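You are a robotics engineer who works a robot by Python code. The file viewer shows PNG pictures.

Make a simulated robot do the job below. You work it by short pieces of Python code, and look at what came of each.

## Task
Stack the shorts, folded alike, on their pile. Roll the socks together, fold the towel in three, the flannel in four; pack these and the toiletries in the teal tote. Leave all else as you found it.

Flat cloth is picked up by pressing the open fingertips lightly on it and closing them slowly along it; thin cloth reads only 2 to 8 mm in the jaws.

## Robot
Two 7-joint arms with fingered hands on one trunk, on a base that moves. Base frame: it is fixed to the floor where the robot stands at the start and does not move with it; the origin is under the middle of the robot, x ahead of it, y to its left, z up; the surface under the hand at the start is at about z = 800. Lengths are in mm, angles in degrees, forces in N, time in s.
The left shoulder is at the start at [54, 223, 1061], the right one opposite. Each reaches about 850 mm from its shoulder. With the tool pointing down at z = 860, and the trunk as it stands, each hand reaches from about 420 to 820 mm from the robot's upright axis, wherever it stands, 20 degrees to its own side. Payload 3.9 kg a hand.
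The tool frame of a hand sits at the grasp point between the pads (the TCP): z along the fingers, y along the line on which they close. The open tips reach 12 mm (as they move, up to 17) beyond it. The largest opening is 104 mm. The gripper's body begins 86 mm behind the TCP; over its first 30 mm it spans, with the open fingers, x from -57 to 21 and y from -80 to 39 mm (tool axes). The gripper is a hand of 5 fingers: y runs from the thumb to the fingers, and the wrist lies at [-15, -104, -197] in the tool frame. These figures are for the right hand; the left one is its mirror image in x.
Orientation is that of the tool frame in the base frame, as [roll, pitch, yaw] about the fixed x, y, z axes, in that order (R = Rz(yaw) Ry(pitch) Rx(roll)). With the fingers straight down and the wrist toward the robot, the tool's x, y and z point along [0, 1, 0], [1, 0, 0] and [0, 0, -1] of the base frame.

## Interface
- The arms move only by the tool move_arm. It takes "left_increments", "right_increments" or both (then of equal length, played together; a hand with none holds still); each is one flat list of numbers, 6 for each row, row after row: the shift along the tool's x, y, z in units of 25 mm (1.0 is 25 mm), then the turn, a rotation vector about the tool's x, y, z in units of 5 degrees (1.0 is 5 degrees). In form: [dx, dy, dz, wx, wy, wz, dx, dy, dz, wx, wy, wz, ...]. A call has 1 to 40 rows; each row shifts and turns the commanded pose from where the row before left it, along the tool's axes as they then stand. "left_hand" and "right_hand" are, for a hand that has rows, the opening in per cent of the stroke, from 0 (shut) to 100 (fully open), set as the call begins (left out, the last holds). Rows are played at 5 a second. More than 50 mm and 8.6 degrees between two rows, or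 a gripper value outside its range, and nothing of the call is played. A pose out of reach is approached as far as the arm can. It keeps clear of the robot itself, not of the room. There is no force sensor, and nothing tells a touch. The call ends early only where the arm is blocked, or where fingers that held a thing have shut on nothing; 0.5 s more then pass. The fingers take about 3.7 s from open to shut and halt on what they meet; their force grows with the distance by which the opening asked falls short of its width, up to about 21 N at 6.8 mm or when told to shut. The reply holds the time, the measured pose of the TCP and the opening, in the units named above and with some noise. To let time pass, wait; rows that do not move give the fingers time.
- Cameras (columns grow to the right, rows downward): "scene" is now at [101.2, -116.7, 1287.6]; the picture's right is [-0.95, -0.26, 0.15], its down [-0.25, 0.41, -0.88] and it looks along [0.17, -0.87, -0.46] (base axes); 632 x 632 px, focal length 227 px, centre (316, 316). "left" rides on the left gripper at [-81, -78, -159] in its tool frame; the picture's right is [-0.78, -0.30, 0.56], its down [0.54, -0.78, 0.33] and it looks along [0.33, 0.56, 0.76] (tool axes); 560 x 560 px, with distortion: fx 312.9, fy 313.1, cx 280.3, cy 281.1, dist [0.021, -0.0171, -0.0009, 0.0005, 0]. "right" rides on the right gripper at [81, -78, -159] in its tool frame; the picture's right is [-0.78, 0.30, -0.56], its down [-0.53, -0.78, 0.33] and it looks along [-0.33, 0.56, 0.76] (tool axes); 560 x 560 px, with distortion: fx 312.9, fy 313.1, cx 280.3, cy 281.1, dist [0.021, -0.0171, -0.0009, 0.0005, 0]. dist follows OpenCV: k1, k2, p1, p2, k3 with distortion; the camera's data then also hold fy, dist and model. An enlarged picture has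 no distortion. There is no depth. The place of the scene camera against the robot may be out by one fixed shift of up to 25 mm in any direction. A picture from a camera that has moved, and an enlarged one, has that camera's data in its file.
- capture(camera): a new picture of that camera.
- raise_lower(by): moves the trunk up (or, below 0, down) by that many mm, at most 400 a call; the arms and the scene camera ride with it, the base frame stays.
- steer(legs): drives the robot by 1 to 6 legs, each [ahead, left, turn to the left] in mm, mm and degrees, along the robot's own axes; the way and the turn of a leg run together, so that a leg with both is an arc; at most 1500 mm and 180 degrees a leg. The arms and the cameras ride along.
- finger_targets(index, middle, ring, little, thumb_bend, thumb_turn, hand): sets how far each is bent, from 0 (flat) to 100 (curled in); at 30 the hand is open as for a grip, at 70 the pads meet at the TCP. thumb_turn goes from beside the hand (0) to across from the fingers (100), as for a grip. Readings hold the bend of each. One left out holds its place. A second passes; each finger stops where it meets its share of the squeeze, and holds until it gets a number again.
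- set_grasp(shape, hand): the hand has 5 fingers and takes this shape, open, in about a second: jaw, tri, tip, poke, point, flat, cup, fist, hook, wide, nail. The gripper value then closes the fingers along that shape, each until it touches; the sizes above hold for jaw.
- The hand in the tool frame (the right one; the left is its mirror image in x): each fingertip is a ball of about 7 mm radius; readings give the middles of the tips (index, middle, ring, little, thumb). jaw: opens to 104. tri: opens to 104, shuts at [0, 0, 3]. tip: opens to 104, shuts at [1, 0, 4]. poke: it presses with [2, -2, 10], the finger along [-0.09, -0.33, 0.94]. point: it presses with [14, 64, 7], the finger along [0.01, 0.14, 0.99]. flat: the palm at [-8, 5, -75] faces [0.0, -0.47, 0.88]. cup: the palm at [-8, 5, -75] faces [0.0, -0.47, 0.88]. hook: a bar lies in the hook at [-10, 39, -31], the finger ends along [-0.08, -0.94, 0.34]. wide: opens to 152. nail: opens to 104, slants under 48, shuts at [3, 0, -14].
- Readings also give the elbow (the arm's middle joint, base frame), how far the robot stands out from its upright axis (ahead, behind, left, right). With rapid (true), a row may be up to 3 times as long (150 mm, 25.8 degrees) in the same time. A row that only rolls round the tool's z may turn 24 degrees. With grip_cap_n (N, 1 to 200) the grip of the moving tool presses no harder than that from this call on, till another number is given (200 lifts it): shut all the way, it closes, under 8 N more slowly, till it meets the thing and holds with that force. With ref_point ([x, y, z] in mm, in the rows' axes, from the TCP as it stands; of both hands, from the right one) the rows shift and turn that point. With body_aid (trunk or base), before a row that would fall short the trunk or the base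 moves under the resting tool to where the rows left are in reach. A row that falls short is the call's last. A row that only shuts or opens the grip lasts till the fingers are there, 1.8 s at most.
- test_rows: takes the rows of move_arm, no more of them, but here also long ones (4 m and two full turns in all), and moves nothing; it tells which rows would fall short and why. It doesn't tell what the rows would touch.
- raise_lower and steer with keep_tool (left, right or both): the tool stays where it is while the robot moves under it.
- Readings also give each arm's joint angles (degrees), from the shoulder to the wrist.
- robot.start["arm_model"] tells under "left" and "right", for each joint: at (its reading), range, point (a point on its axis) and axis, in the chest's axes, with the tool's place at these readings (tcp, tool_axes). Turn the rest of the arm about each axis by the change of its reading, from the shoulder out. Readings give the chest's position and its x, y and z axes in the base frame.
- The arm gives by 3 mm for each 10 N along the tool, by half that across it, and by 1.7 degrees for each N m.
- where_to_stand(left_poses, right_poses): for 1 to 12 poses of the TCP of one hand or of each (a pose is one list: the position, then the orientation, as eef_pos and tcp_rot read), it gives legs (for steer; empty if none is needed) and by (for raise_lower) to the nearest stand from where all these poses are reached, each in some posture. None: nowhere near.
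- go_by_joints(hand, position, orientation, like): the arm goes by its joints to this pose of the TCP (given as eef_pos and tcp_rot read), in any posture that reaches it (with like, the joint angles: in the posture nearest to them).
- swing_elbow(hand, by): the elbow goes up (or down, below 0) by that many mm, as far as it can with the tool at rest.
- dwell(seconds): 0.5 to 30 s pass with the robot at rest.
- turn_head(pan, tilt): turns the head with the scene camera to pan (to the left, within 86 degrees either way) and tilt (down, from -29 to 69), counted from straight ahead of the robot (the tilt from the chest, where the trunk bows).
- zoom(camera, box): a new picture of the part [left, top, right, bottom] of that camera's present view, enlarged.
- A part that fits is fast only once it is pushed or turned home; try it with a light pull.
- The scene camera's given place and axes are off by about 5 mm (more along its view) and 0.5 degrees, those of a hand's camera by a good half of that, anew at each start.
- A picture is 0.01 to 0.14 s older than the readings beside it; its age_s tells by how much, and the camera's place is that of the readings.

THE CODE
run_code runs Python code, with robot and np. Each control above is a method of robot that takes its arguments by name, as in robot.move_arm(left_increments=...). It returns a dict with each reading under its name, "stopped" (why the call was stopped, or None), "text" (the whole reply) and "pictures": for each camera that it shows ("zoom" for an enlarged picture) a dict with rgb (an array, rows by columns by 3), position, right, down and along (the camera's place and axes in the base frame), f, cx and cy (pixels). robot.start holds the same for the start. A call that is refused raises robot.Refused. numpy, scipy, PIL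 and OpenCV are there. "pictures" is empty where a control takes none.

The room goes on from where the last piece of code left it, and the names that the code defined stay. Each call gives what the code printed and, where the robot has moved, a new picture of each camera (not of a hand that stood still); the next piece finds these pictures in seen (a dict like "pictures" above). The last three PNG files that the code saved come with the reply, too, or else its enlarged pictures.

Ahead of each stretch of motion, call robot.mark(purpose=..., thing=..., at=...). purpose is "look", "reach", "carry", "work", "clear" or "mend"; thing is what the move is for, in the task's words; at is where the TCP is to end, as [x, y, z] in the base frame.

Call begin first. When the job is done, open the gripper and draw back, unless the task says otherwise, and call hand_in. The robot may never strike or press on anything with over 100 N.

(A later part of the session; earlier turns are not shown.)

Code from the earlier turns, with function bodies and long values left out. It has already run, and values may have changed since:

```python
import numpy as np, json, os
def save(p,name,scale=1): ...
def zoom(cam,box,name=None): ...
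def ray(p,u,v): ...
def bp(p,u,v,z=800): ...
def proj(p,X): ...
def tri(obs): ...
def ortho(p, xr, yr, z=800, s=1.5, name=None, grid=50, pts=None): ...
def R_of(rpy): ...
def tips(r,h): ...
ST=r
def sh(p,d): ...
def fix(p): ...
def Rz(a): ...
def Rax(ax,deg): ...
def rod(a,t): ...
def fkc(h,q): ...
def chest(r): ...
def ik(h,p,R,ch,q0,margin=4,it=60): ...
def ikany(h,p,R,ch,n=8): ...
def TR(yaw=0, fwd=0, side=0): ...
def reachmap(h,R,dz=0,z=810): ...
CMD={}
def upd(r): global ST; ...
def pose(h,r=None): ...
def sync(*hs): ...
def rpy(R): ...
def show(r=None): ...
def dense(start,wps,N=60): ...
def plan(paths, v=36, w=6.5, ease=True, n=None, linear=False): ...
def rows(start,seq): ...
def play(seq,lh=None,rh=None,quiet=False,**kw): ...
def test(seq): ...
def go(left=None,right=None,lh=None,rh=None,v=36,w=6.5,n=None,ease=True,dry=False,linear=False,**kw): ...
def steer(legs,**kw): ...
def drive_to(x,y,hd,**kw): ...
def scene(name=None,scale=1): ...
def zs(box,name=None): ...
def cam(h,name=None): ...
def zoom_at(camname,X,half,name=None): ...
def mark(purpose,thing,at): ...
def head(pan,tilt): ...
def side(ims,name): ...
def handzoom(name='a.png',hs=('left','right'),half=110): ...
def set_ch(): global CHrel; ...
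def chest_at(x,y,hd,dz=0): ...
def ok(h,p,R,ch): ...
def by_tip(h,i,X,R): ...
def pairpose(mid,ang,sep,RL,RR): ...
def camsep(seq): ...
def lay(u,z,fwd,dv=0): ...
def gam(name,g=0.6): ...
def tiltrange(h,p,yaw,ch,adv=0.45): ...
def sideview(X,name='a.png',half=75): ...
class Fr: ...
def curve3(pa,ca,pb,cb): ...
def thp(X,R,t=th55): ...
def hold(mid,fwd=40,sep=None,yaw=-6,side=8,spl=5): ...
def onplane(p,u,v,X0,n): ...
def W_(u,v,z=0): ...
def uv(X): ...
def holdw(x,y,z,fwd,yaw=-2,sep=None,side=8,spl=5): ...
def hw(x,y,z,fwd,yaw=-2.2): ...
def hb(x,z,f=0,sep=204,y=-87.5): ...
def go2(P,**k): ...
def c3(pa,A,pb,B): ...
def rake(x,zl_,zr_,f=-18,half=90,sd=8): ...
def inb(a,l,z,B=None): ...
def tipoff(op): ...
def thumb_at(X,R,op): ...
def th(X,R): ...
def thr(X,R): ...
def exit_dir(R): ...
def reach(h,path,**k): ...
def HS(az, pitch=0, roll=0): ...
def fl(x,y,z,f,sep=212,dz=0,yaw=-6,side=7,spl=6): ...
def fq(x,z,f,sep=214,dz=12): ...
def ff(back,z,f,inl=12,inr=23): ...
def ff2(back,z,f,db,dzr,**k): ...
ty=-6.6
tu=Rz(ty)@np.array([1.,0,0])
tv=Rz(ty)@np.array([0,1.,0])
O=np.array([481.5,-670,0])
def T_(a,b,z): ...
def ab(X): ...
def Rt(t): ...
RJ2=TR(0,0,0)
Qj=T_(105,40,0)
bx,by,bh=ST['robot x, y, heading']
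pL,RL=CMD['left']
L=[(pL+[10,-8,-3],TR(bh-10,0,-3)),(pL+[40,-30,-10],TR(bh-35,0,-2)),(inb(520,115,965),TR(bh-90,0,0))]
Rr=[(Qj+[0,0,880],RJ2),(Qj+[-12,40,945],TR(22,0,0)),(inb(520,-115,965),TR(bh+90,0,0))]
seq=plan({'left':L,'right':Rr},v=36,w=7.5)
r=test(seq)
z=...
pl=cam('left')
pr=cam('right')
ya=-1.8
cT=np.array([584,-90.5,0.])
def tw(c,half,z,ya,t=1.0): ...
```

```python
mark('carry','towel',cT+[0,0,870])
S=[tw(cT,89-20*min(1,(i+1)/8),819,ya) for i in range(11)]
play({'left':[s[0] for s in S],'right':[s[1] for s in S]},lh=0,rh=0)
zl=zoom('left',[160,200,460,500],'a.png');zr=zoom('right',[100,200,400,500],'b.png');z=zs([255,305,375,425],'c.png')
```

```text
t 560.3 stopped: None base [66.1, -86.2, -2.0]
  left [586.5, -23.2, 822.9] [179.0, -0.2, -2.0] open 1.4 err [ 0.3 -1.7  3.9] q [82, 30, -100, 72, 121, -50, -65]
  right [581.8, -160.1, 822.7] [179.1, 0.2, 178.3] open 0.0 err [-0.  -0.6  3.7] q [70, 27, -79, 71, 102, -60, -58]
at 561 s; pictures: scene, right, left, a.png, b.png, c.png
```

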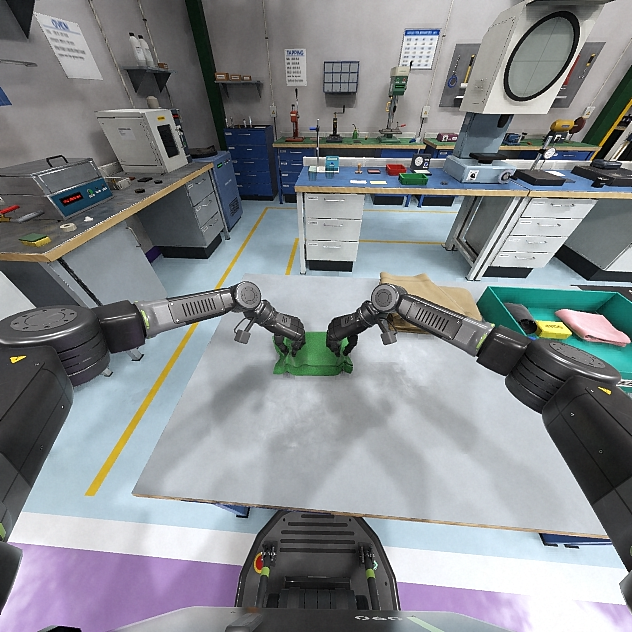

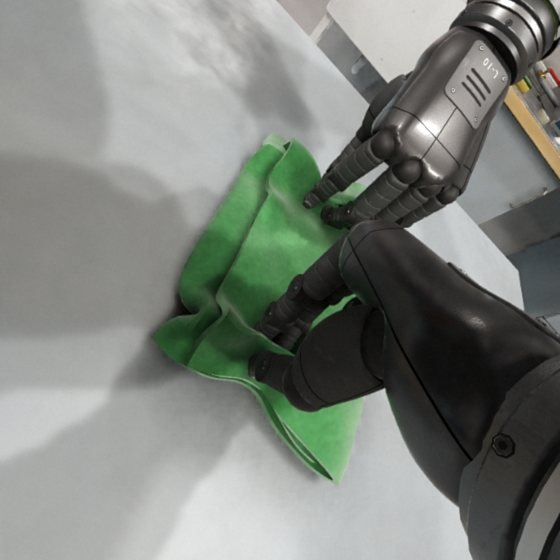

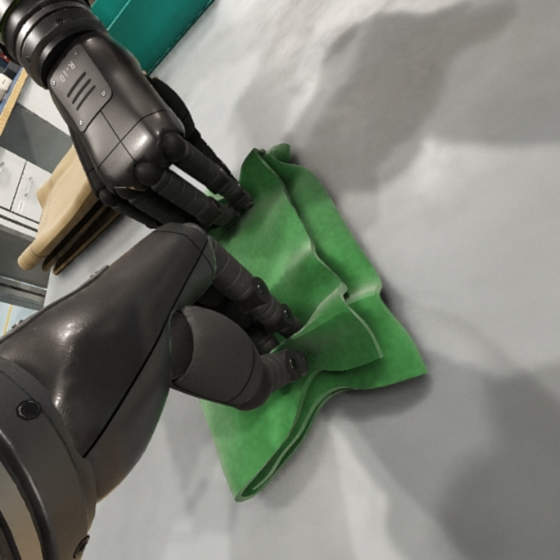

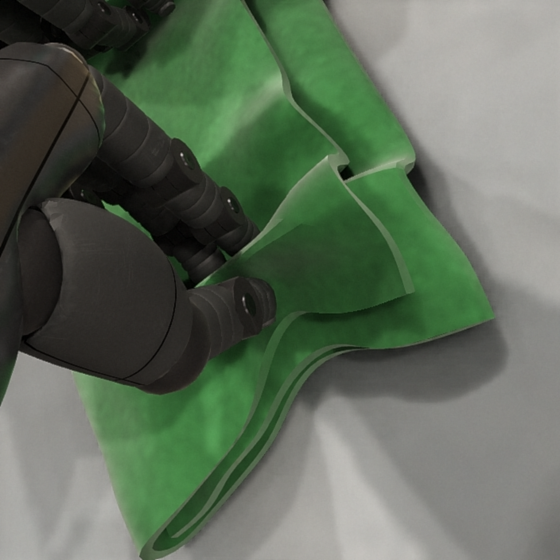

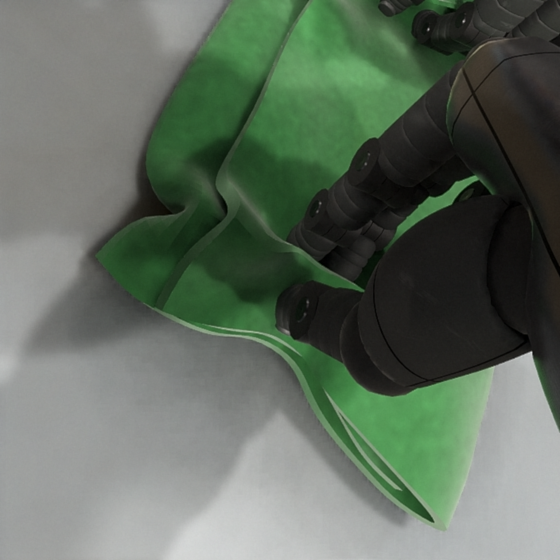

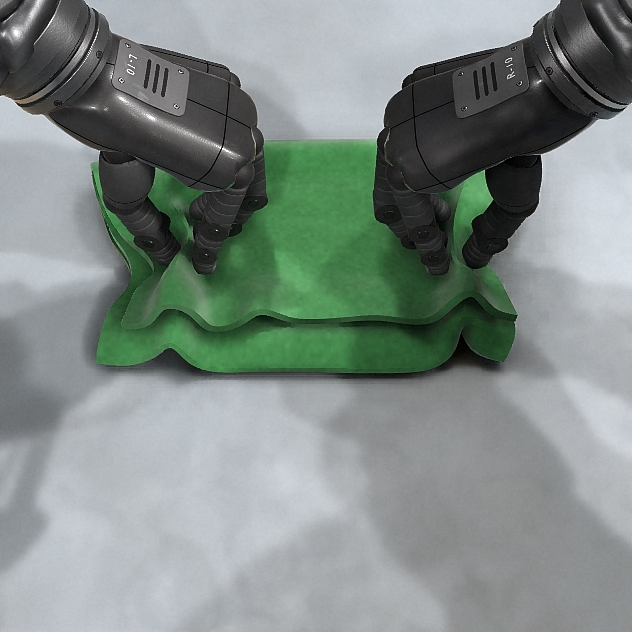

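```python
go2([tw(cT,69,872,ya)],v=12)
zl=zoom('left',[160,200,460,500],'a.png');zr=zoom('right',[100,200,400,500],'b.png');z=zs([255,295,375,415],'c.png')
```

```text
t 562.7 stopped: None base [66.1, -86.2, -2.0]
  left [586.2, -21.8, 872.7] [179.1, 0.1, -2.0] open 0.0 err [ 0.  -0.3  0.7] q [87, 32, -100, 76, 122, -53, -60]
  right [581.9, -159.6, 872.4] [179.1, 0.0, 178.4] open 0.0 err [ 0.1 -0.1  0.4] q [74, 29, -79, 75, 104, -63, -53]
at 563 s; pictures: scene, right, left, a.png, b.png, c.png
```

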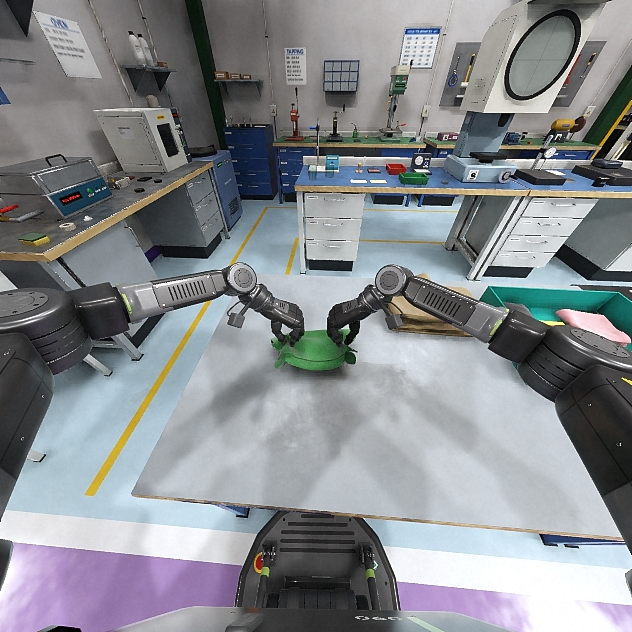

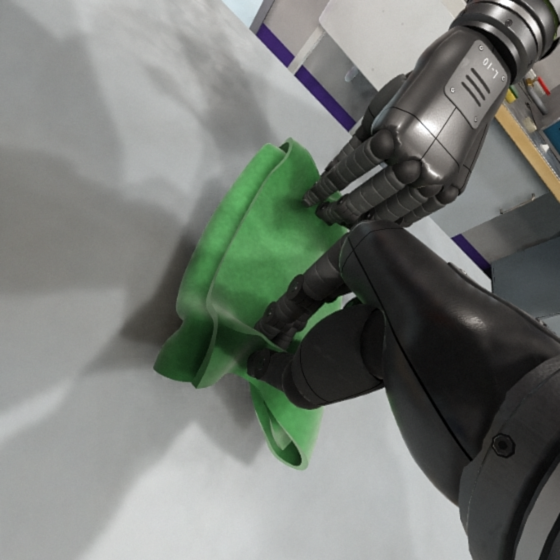

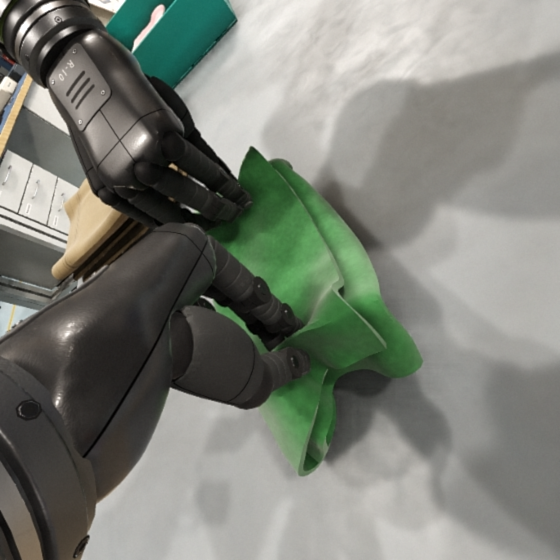

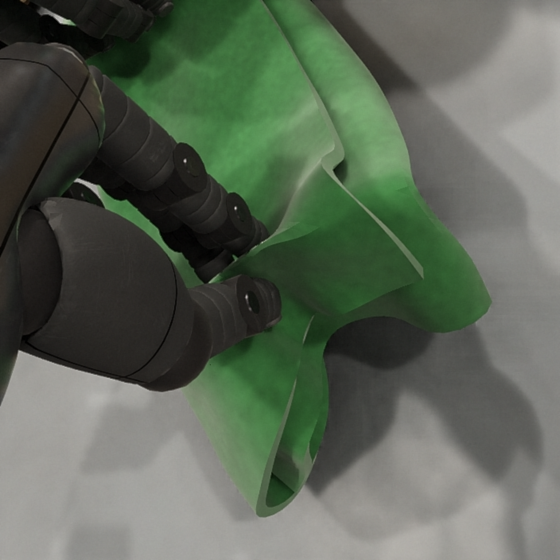

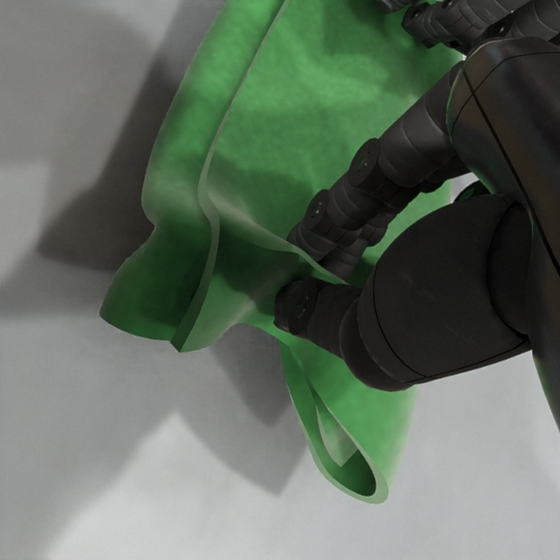

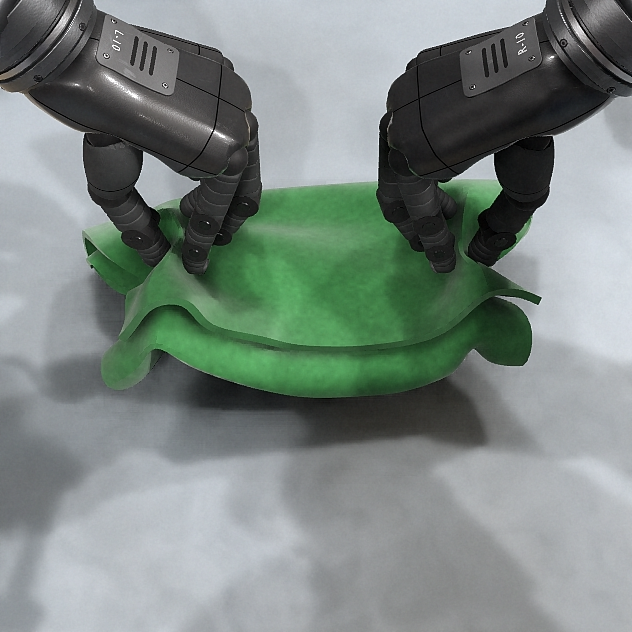

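```python
go2([tw(cT,70,985,ya)],v=20)
z=zs([245,255,385,395],'c.png')
```

```text
t 565.2 stopped: None base [66.1, -86.2, -2.0]
  left [586.1, -20.9, 985.7] [179.1, 0.1, -2.0] open 0.0 err [-0.1 -0.4  0.7] q [98, 34, -97, 79, 125, -61, -53]
  right [581.7, -160.1, 985.5] [179.1, 0.1, 178.3] open 0.0 err [-0.1  0.4  0.5] q [84, 30, -76, 78, 108, -71, -46]
at 566 s; pictures: scene, right, left, c.png
```

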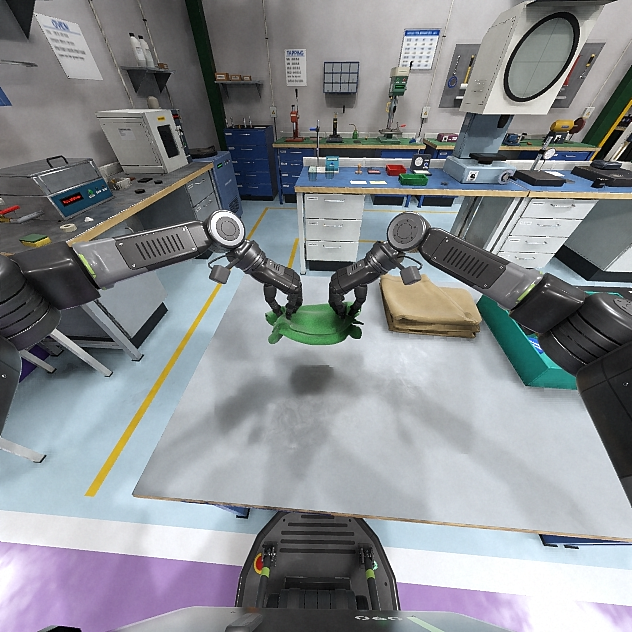

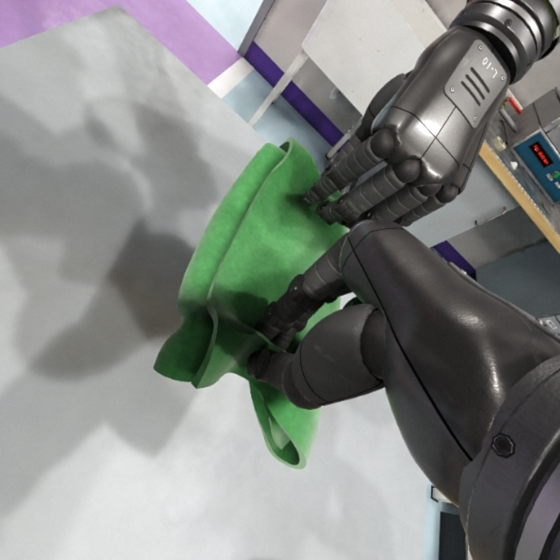

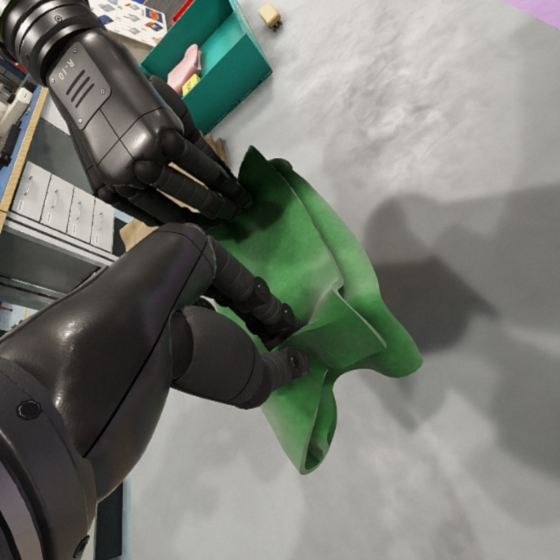

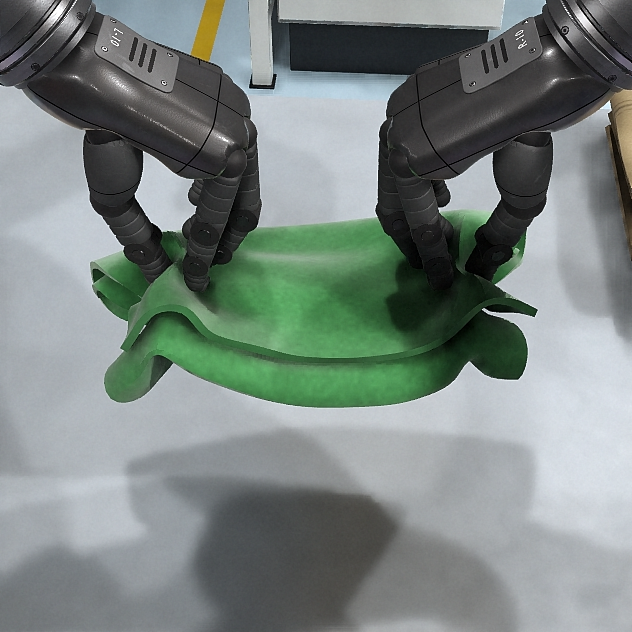

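```python
show()
scene('a.png',1.5)
```

```text
t 565.2 stopped: None base [66.1, -86.2, -2.0]
  left [586.1, -20.9, 985.7] [179.1, 0.1, -2.0] open 0.0 err [-0.1 -0.4  0.7] q [98, 34, -97, 79, 125, -61, -53]
  right [581.7, -160.1, 985.5] [179.1, 0.1, 178.3] open 0.0 err [-0.1  0.4  0.5] q [84, 30, -76, 78, 108, -71, -46]
at 566 s; pictures: a.png
```

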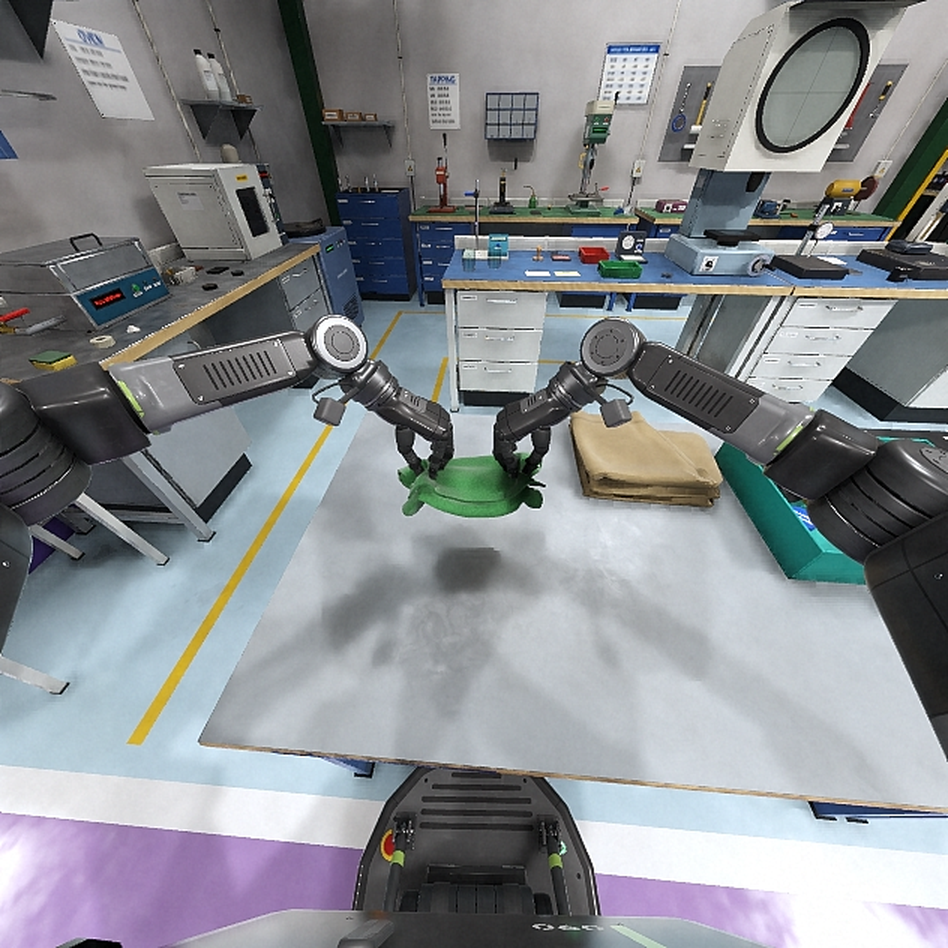

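```python
zs([250,270,380,370],'a.png')
cam('left','b.png');cam('right','c.png')
print(T_(78,228,826), O,tu,tv)
print(ST.keys())
```

```text
[ 532.8 -905.5  826. ] [ 481.5 -670.     0. ] [ 1.  -0.1  0. ] [0.1 1.  0. ]
dict_keys(['stopped', 'text', 'time', 'left_eef_pos', 'left_tcp_rot', 'left_opening', 'left_shape', 'left_bend', 'left_fingertips', 'left_joint angles', 'left_elbow', 'right_eef_pos', 'right_tcp_rot', 'right_opening', 'right_shape', 'right_bend', 'right_fingertips', 'right_joint angles', 'right_elbow', "left joints allow a turn about the tool's z of", "right joints allow a turn about the tool's z of", 'trunk travel left (down, up)', 'robot x, y, heading', 'stands out', 'chest position', 'chest axes', 'head pan, tilt', 'pictures'])
at 566 s; pictures: a.png, b.png, c.png
```

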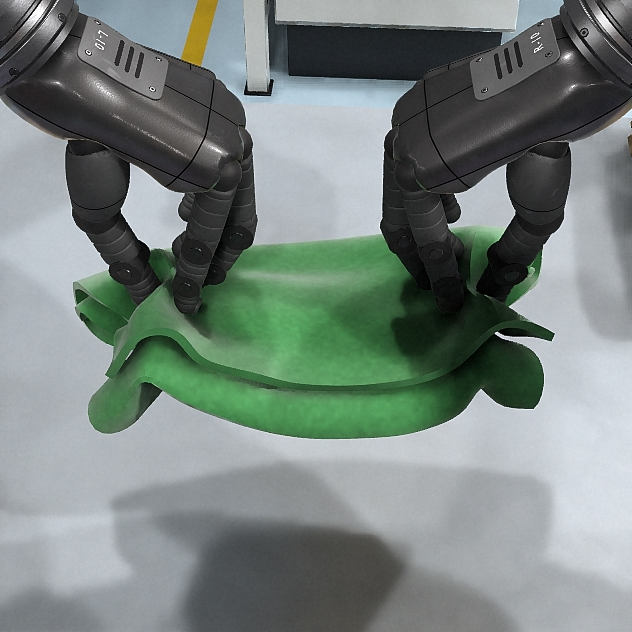

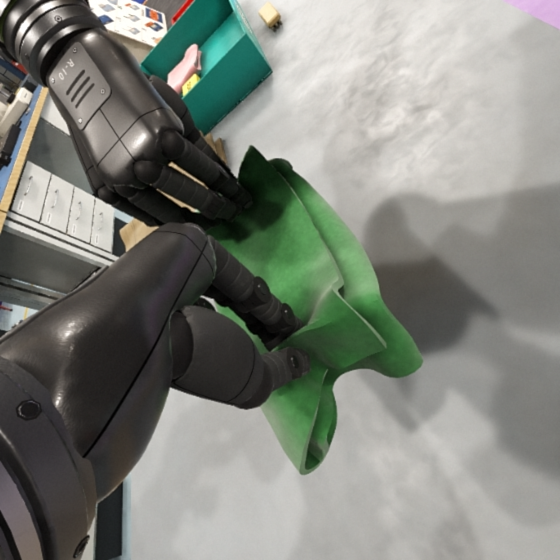

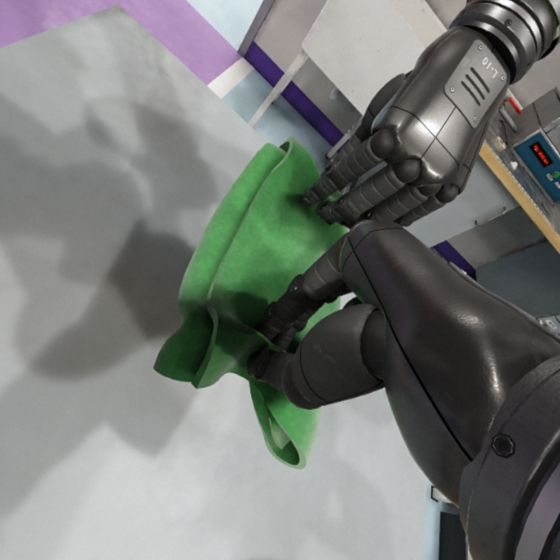

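```python
set_ch()
for st in [(15,-780,-6.6),(15,-785,-8),(10,-785,-10)]:
    ch=chest_at(*st)
    res=[]
    for half,z in [(70,985),(70,900),(70,828),(92,828),(92,900),(110,980)]:
        P=tw(T_(78,230,0),half,z,-6.6)
        res.append((ok('left',*P[0],ch),ok('right',*P[1],ch)))
    print(st,res)
print(ST['stands out'],ST['left_elbow'],ST['right_elbow'])
```

```text
(15, -780, -6.6) [(True, True), (True, True), (True, True), (True, True), (True, True), (True, True)]
(15, -785, -8) [(True, True), (True, True), (True, True), (True, True), (True, True), (True, True)]
(10, -785, -10) [(True, True), (True, True), (True, True), (True, True), (True, True), (True, True)]
[590.0, 370.0, 460.0, 450.0] [382.0, 294.0, 1198.0] [365.0, -466.0, 1139.0]
at 566 s; pictures: none, as the robot has not moved
```

```python
mark('carry','towel',T_(78,230,828))
r=drive_to(15,-782,-6.6)
p=scene('a.png',1.5)
zs([230,240,470,480],'b.png')
```

```text
t 569.8 stopped: None base [14.5, -779.5, -6.4]
  left [538.7, -755.1, 984.9] [179.0, 0.1, -6.5] open 0.0 err [0. 0. 0.] q [98, 34, -97, 79, 125, -61, -53]
  right [523.7, -893.3, 985.3] [179.1, 0.0, 173.9] open 0.0 err [0. 0. 0.] q [84, 30, -76, 78, 108, -71, -46]
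at 570 s; pictures: scene, right, left, a.png, b.png
```

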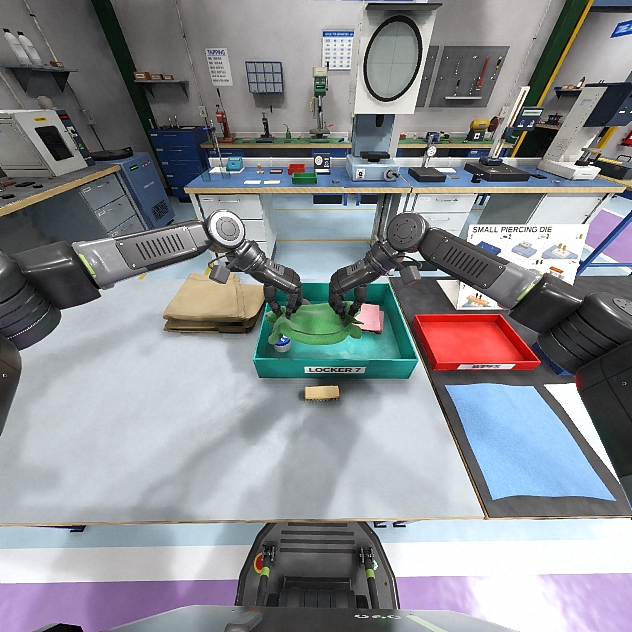

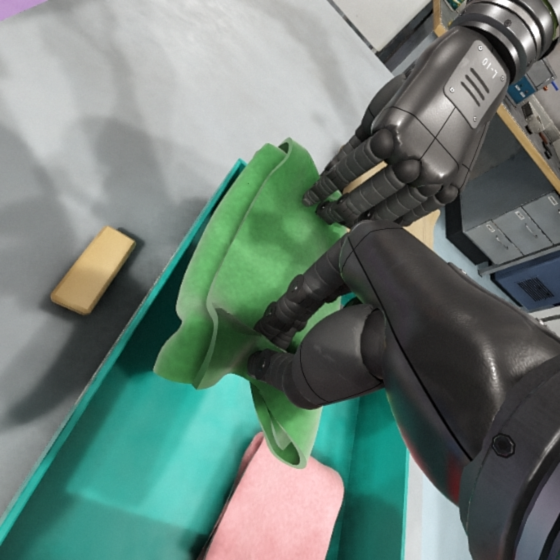

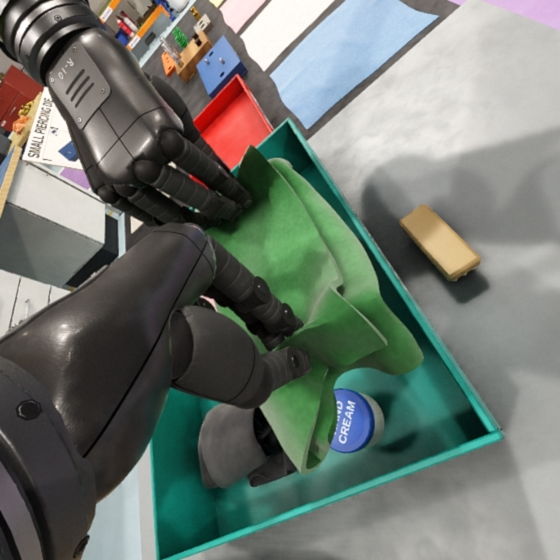

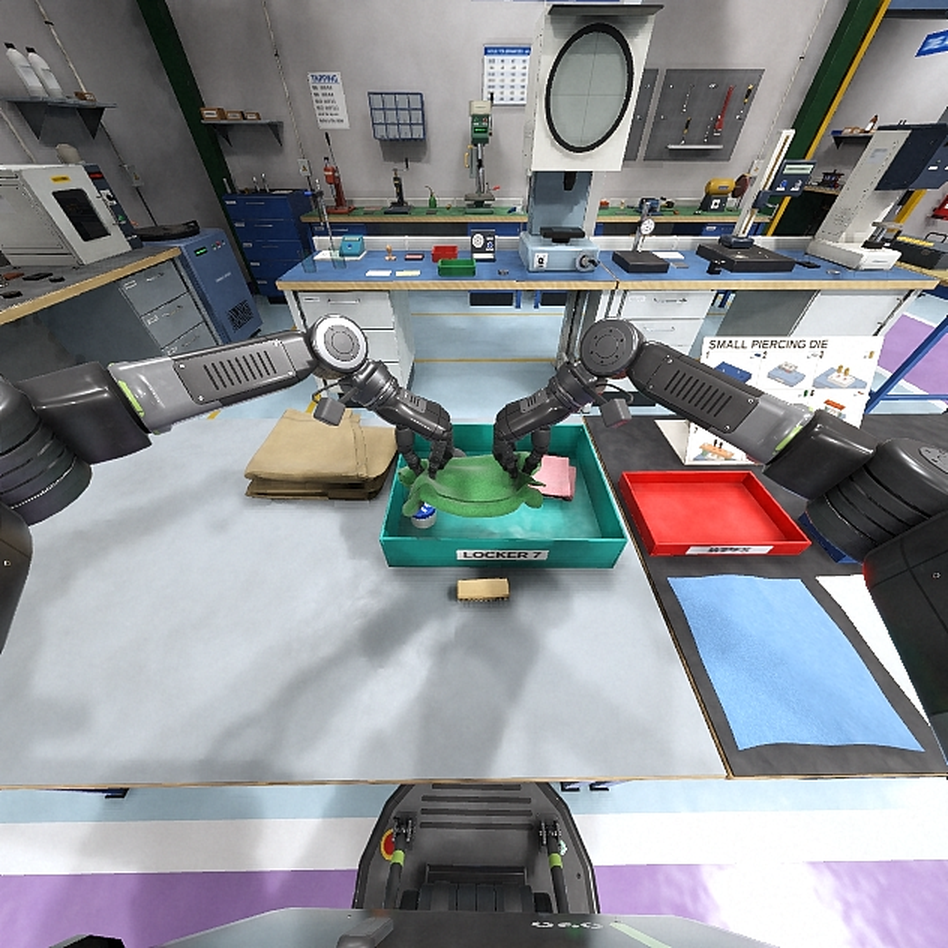

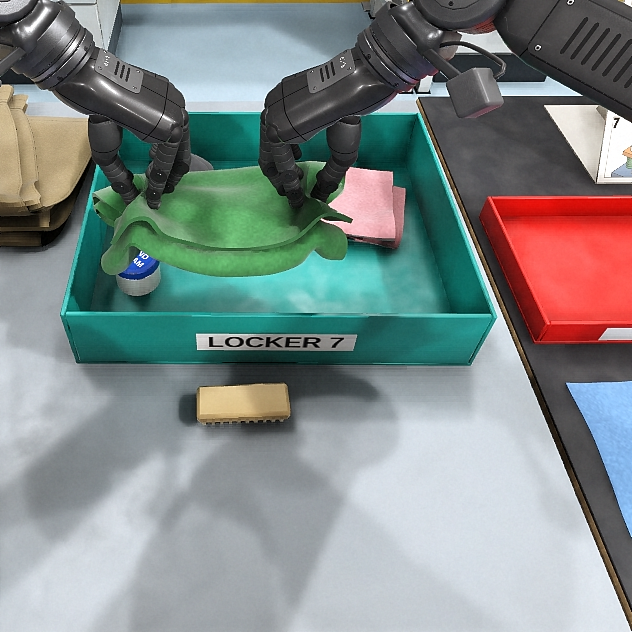

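```python
pz=zs([230,240,470,480]); pl=cam('left'); pr=cam('right')
for nm,uv in dict(nl=(62,315),nr=(496,316),fr=(420,112)).items():
    X=bp(pz,*uv,888);print(nm,X.round(1),np.round(ab(X),1))
for nm,uv in dict(nl=(501,436),nr=(289,118)).items():
    X=bp(pl,*uv,888);print('L',nm,X.round(1),np.round(ab(X),1))
X=bp(pr,243,160,888);print('R nl',X.round(1),np.round(ab(X),1))
# towel corners
pt=zs([250,270,380,370])
def T3(l):
    o=tri(l);X=np.array(o[0] if isinstance(o,tuple) else o);print(np.round(ab(X),1),X.round(1),o[1] if isinstance(o,tuple) else '')
T3([(pt,98,428),(pl,421,366)])   # near-left lower corner
T3([(pt,108,375),(pl,385,347)])   # near-left top corner
T3([(pt,554,336),(pr,198,387),(pl,251,147)])  # near-right top
T3([(pt,534,407),(pr,154,370)])  # near-right low
T3([(pt,75,285),(pl,304,473)])
T3([(pt,540,255),(pr,300,468)])
print(np.round(ab(pose('left')[0]),1),np.round(ab(pose('right')[0]),1))
```

```text
nl [ 482.1 -664.5  888. ] [ -0.  -5. 888.]
nr [  434.4 -1073.2   888. ] [ -0. 406. 888.]
fr [  758. -1114.   888.] [326. 409. 888.]
L nl [ 477.5 -665.3  888. ] [ -4.  -4. 888.]
L nr [  435.4 -1082.1   888. ] [  2. 415. 888.]
R nl [ 480.4 -659.9  888. ] [ -2. -10. 888.]
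[ 10.  41. 941.] [ 486.7 -712.2  940.6] [0.7 0.7]
[ 17.  50. 972.] [ 492.6 -721.8  972.2] [0.2 0.2]
[ 36. 262. 983.] [ 486.9 -934.3  983.1] [2.5 0.3 2.3]
[ 19. 255. 946.] [ 471.  -925.7  946.2] [0.7 0.7]
[106.  14. 943.] [ 585.4 -696.4  943.4] [2. 2.]
[134. 272. 947.] [ 582.9 -955.7  946.6] [2.9 2.9]
[ 67.  78. 985.] [ 68. 217. 985.]
at 570 s; pictures: 950_zoom.png, 953_zoom.png
```

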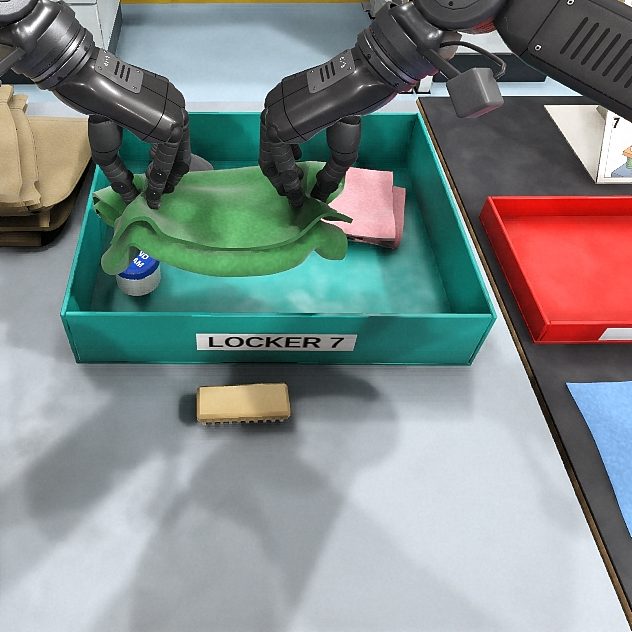

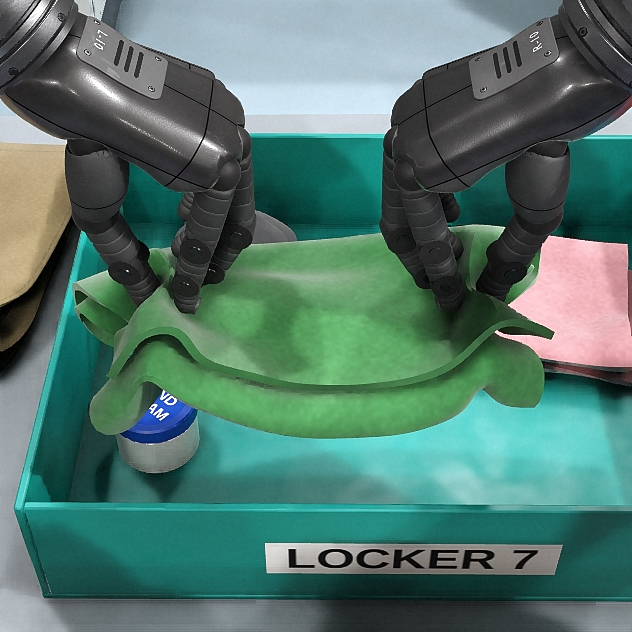

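```python
cA=T_(76,231,0)
mark('carry','towel',T_(76,231,828))
go2([tw(T_(74,205,0),70,975,ty),tw(cA,70,940,ty),tw(cA,70,872,ty)],v=24)
zs([270,290,410,410],'a.png')
```

```text
t 572.8 stopped: None base [14.5, -779.8, -6.4]
  left [538.4, -839.8, 872.5] [179.1, 0.1, -6.5] open 0.0 err [-0.1 -1.1  0.5] q [86, 20, -100, 69, 120, -51, -55]
  right [522.3, -978.9, 872.2] [179.0, 0.0, 173.5] open 0.0 err [-0.1 -1.2  0.2] q [73, 37, -76, 73, 108, -67, -63]
at 573 s; pictures: scene, right, left, a.png
```

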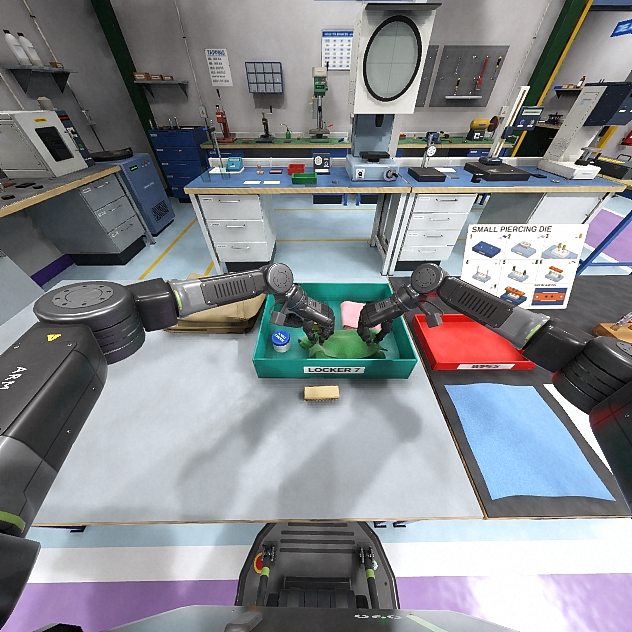

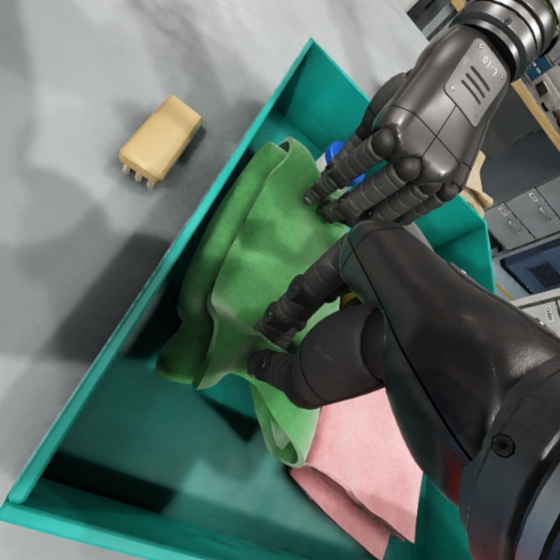

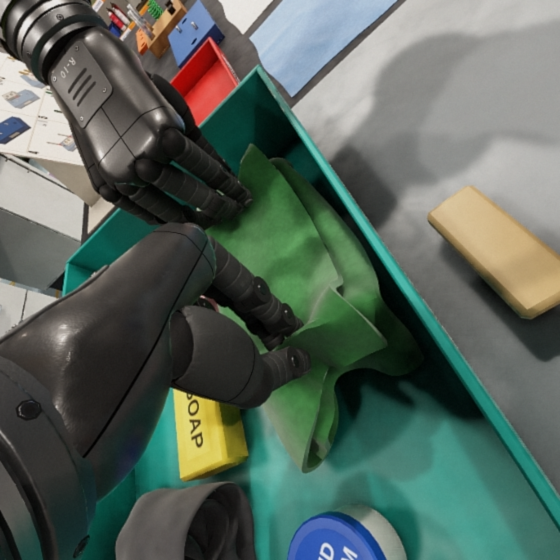

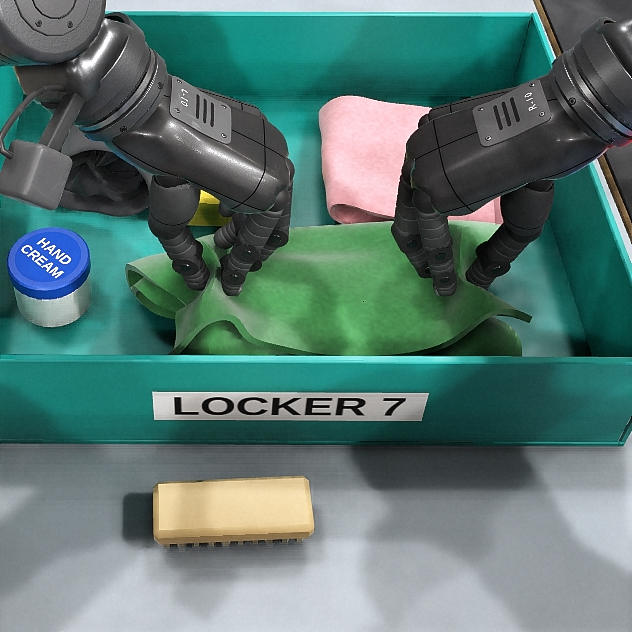

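```python
go2([tw(cA,70,828,ty)],v=12)
zs([270,290,410,410],'a.png')
```

```text
t 574.4 stopped: None base [14.5, -779.8, -6.4]
  left [538.3, -839.7, 830.2] [179.1, 0.1, -6.4] open 0.0 err [-0.2 -1.   2.2] q [82, 19, -101, 65, 120, -48, -59]
  right [522.1, -978.5, 830.9] [179.0, 0.1, 173.4] open 0.0 err [-0.3 -0.8  2.9] q [69, 35, -76, 70, 106, -65, -66]
at 574 s; pictures: scene, right, left, a.png
```

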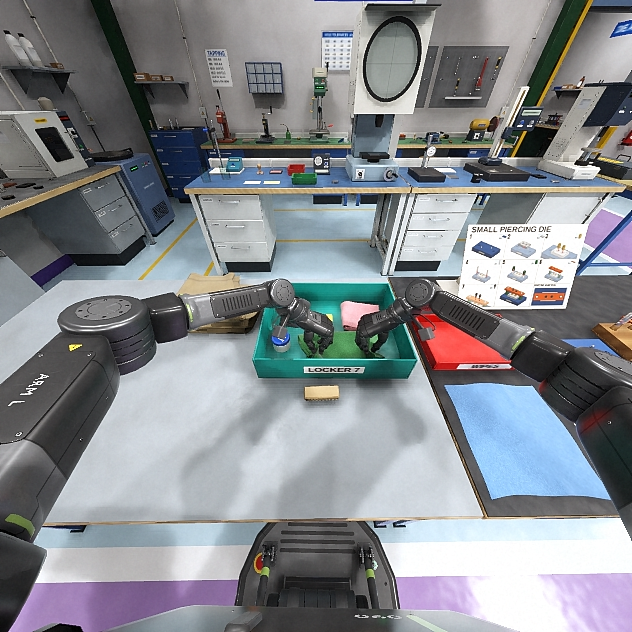

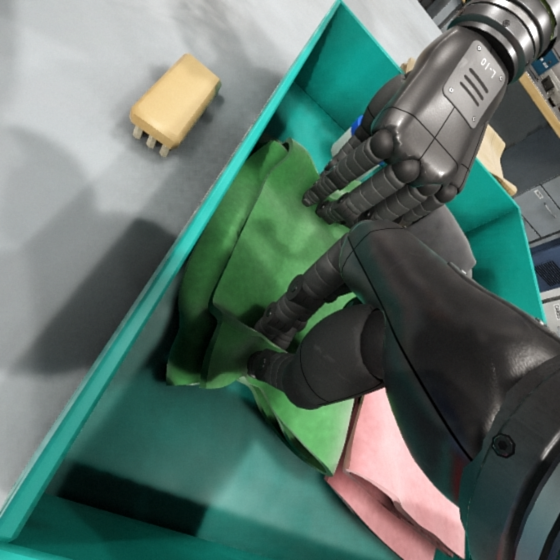

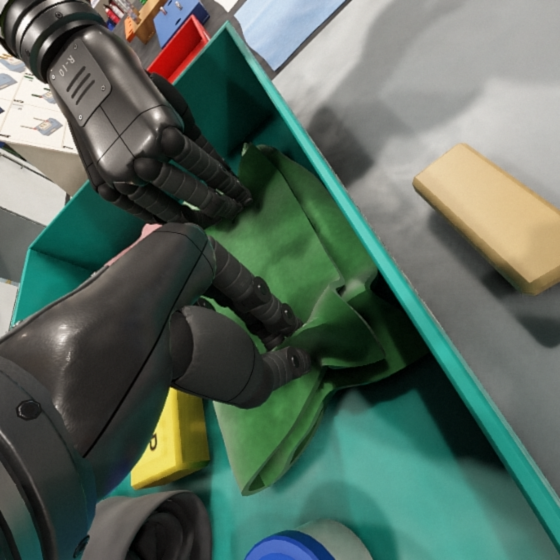

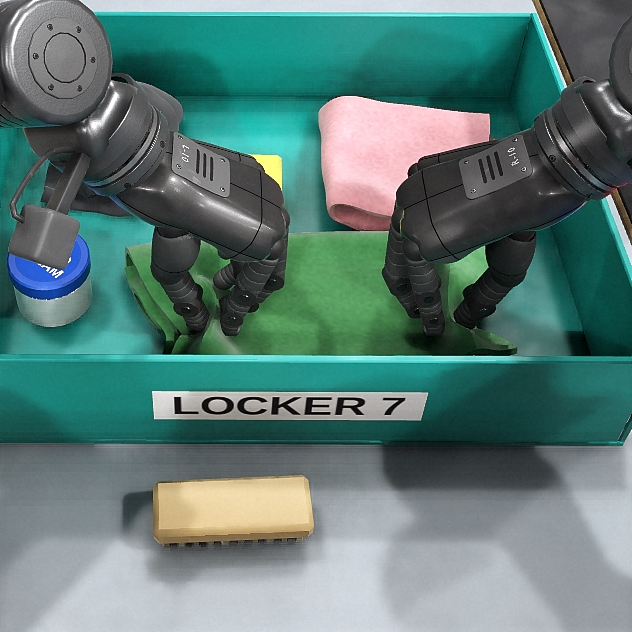

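```python
mark('work','towel',T_(76,231,829))
go2([tw(cA,90,829.5,ty)],n=9,ease=False,lh=44,rh=44)
zs([270,290,410,410],'a.png')
```

```text
t 576.6 stopped: None base [14.5, -779.8, -6.4]
  left [540.9, -819.8, 830.2] [179.1, 0.1, -6.4] open 26.2 err [ 0.1 -1.   0.7] q [82, 22, -100, 67, 120, -49, -60]
  right [519.5, -998.3, 829.6] [179.0, 0.0, 173.5] open 33.9 err [-0.6 -0.7  0.1] q [68, 37, -75, 70, 107, -66, -69]
at 577 s; pictures: scene, right, left, a.png
```

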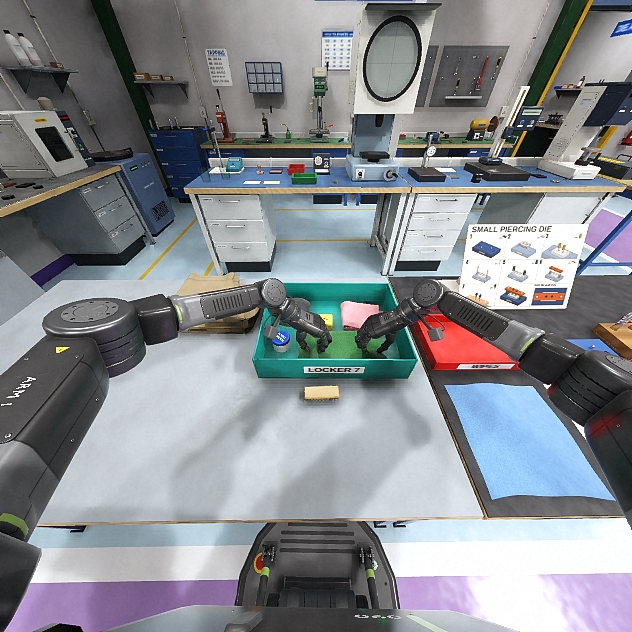

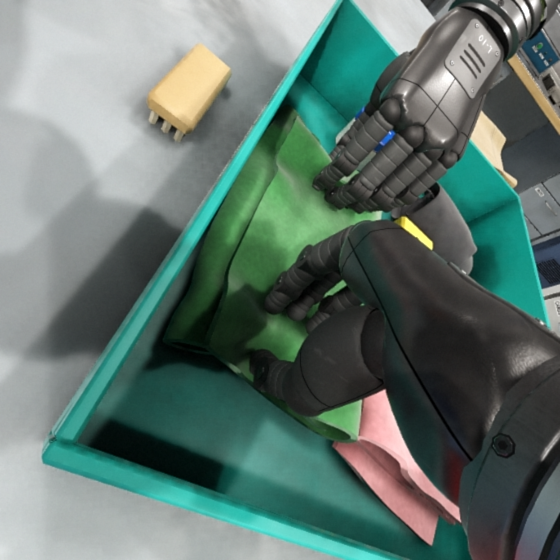

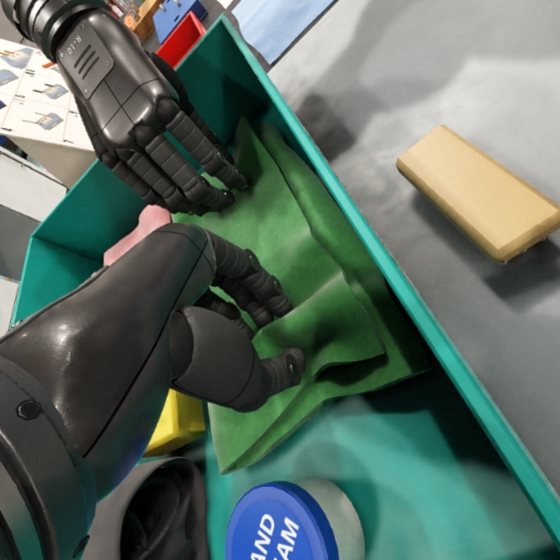

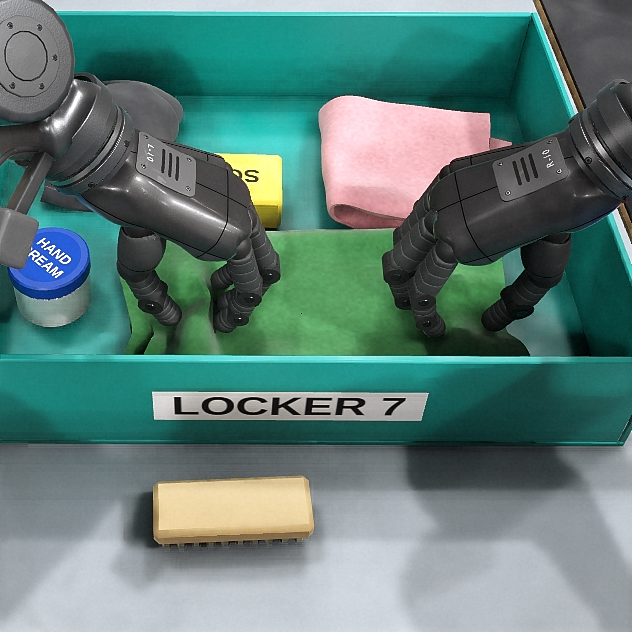

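```python
r=upd(robot.capture(camera='left')) if False else None
zoom('left',[190,240,450,500],'a.png')
zs([285,320,345,370],'b.png')
zoom('right',[140,230,400,490],'c.png')
print(tips(ST,'left').round(1))
```

```text
[[ 532.4 -839.6  826.6]
 [ 549.4 -844.1  825.5]
 [ 567.2 -841.1  829.8]
 [ 581.8 -844.2  842.6]
 [ 542.6 -806.9  827.5]]
at 577 s; pictures: a.png, b.png, c.png
```

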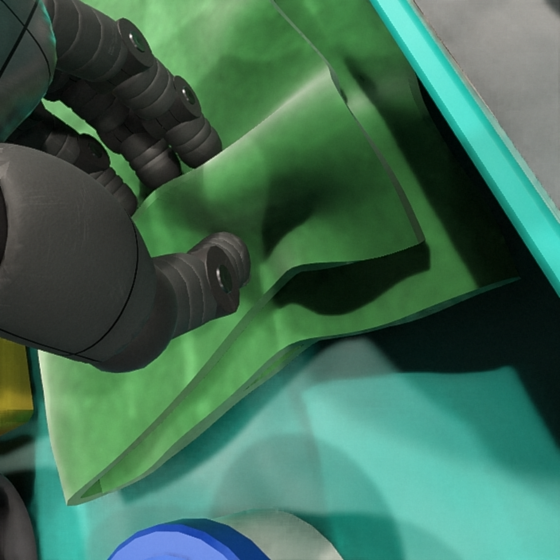

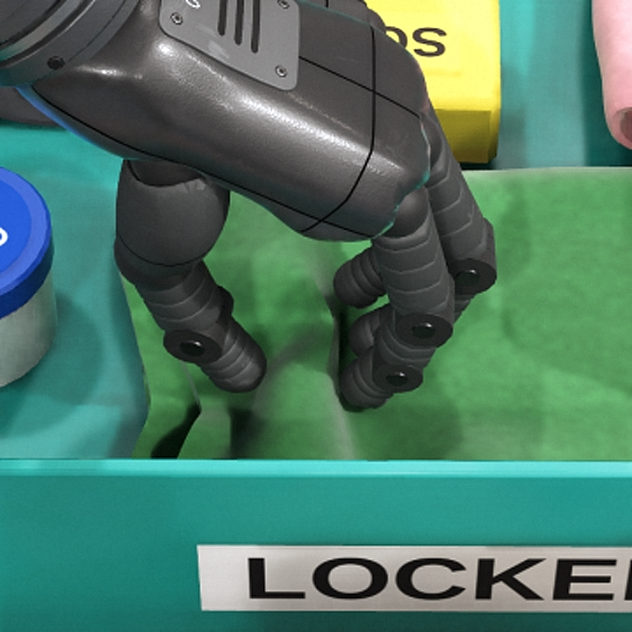

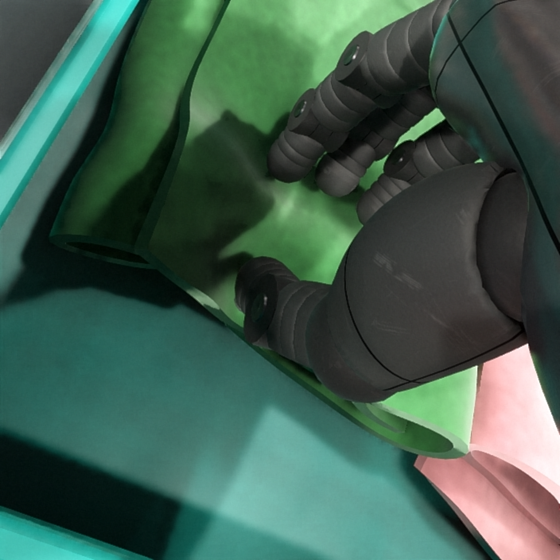

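```python
r=robot.capture(camera='left');print(r['text'][:1200])
```

```text
taken
at 577 s; pictures: none, as the robot has not moved
```

```python
P=tw(cA,97,829.5,ty)
go(left=[P[0]],n=5,ease=False,lh=56)
zoom('left',[190,240,450,500],'a.png')
zs([285,320,345,370],'b.png')
```

```text
t 578.3 stopped: None base [14.5, -779.8, -6.4]
  left [541.4, -812.8, 830.1] [179.1, 0.1, -6.5] open 44.4 err [-0.2 -1.   0.6] q [82, 22, -100, 67, 120, -50, -60]
  right [519.5, -998.2, 829.7] [179.1, 0.0, 173.5] open 31.1 err [-0.6 -0.6  0.2] q [68, 37, -75, 70, 107, -66, -69]
at 578 s; pictures: scene, left, a.png, b.png
```

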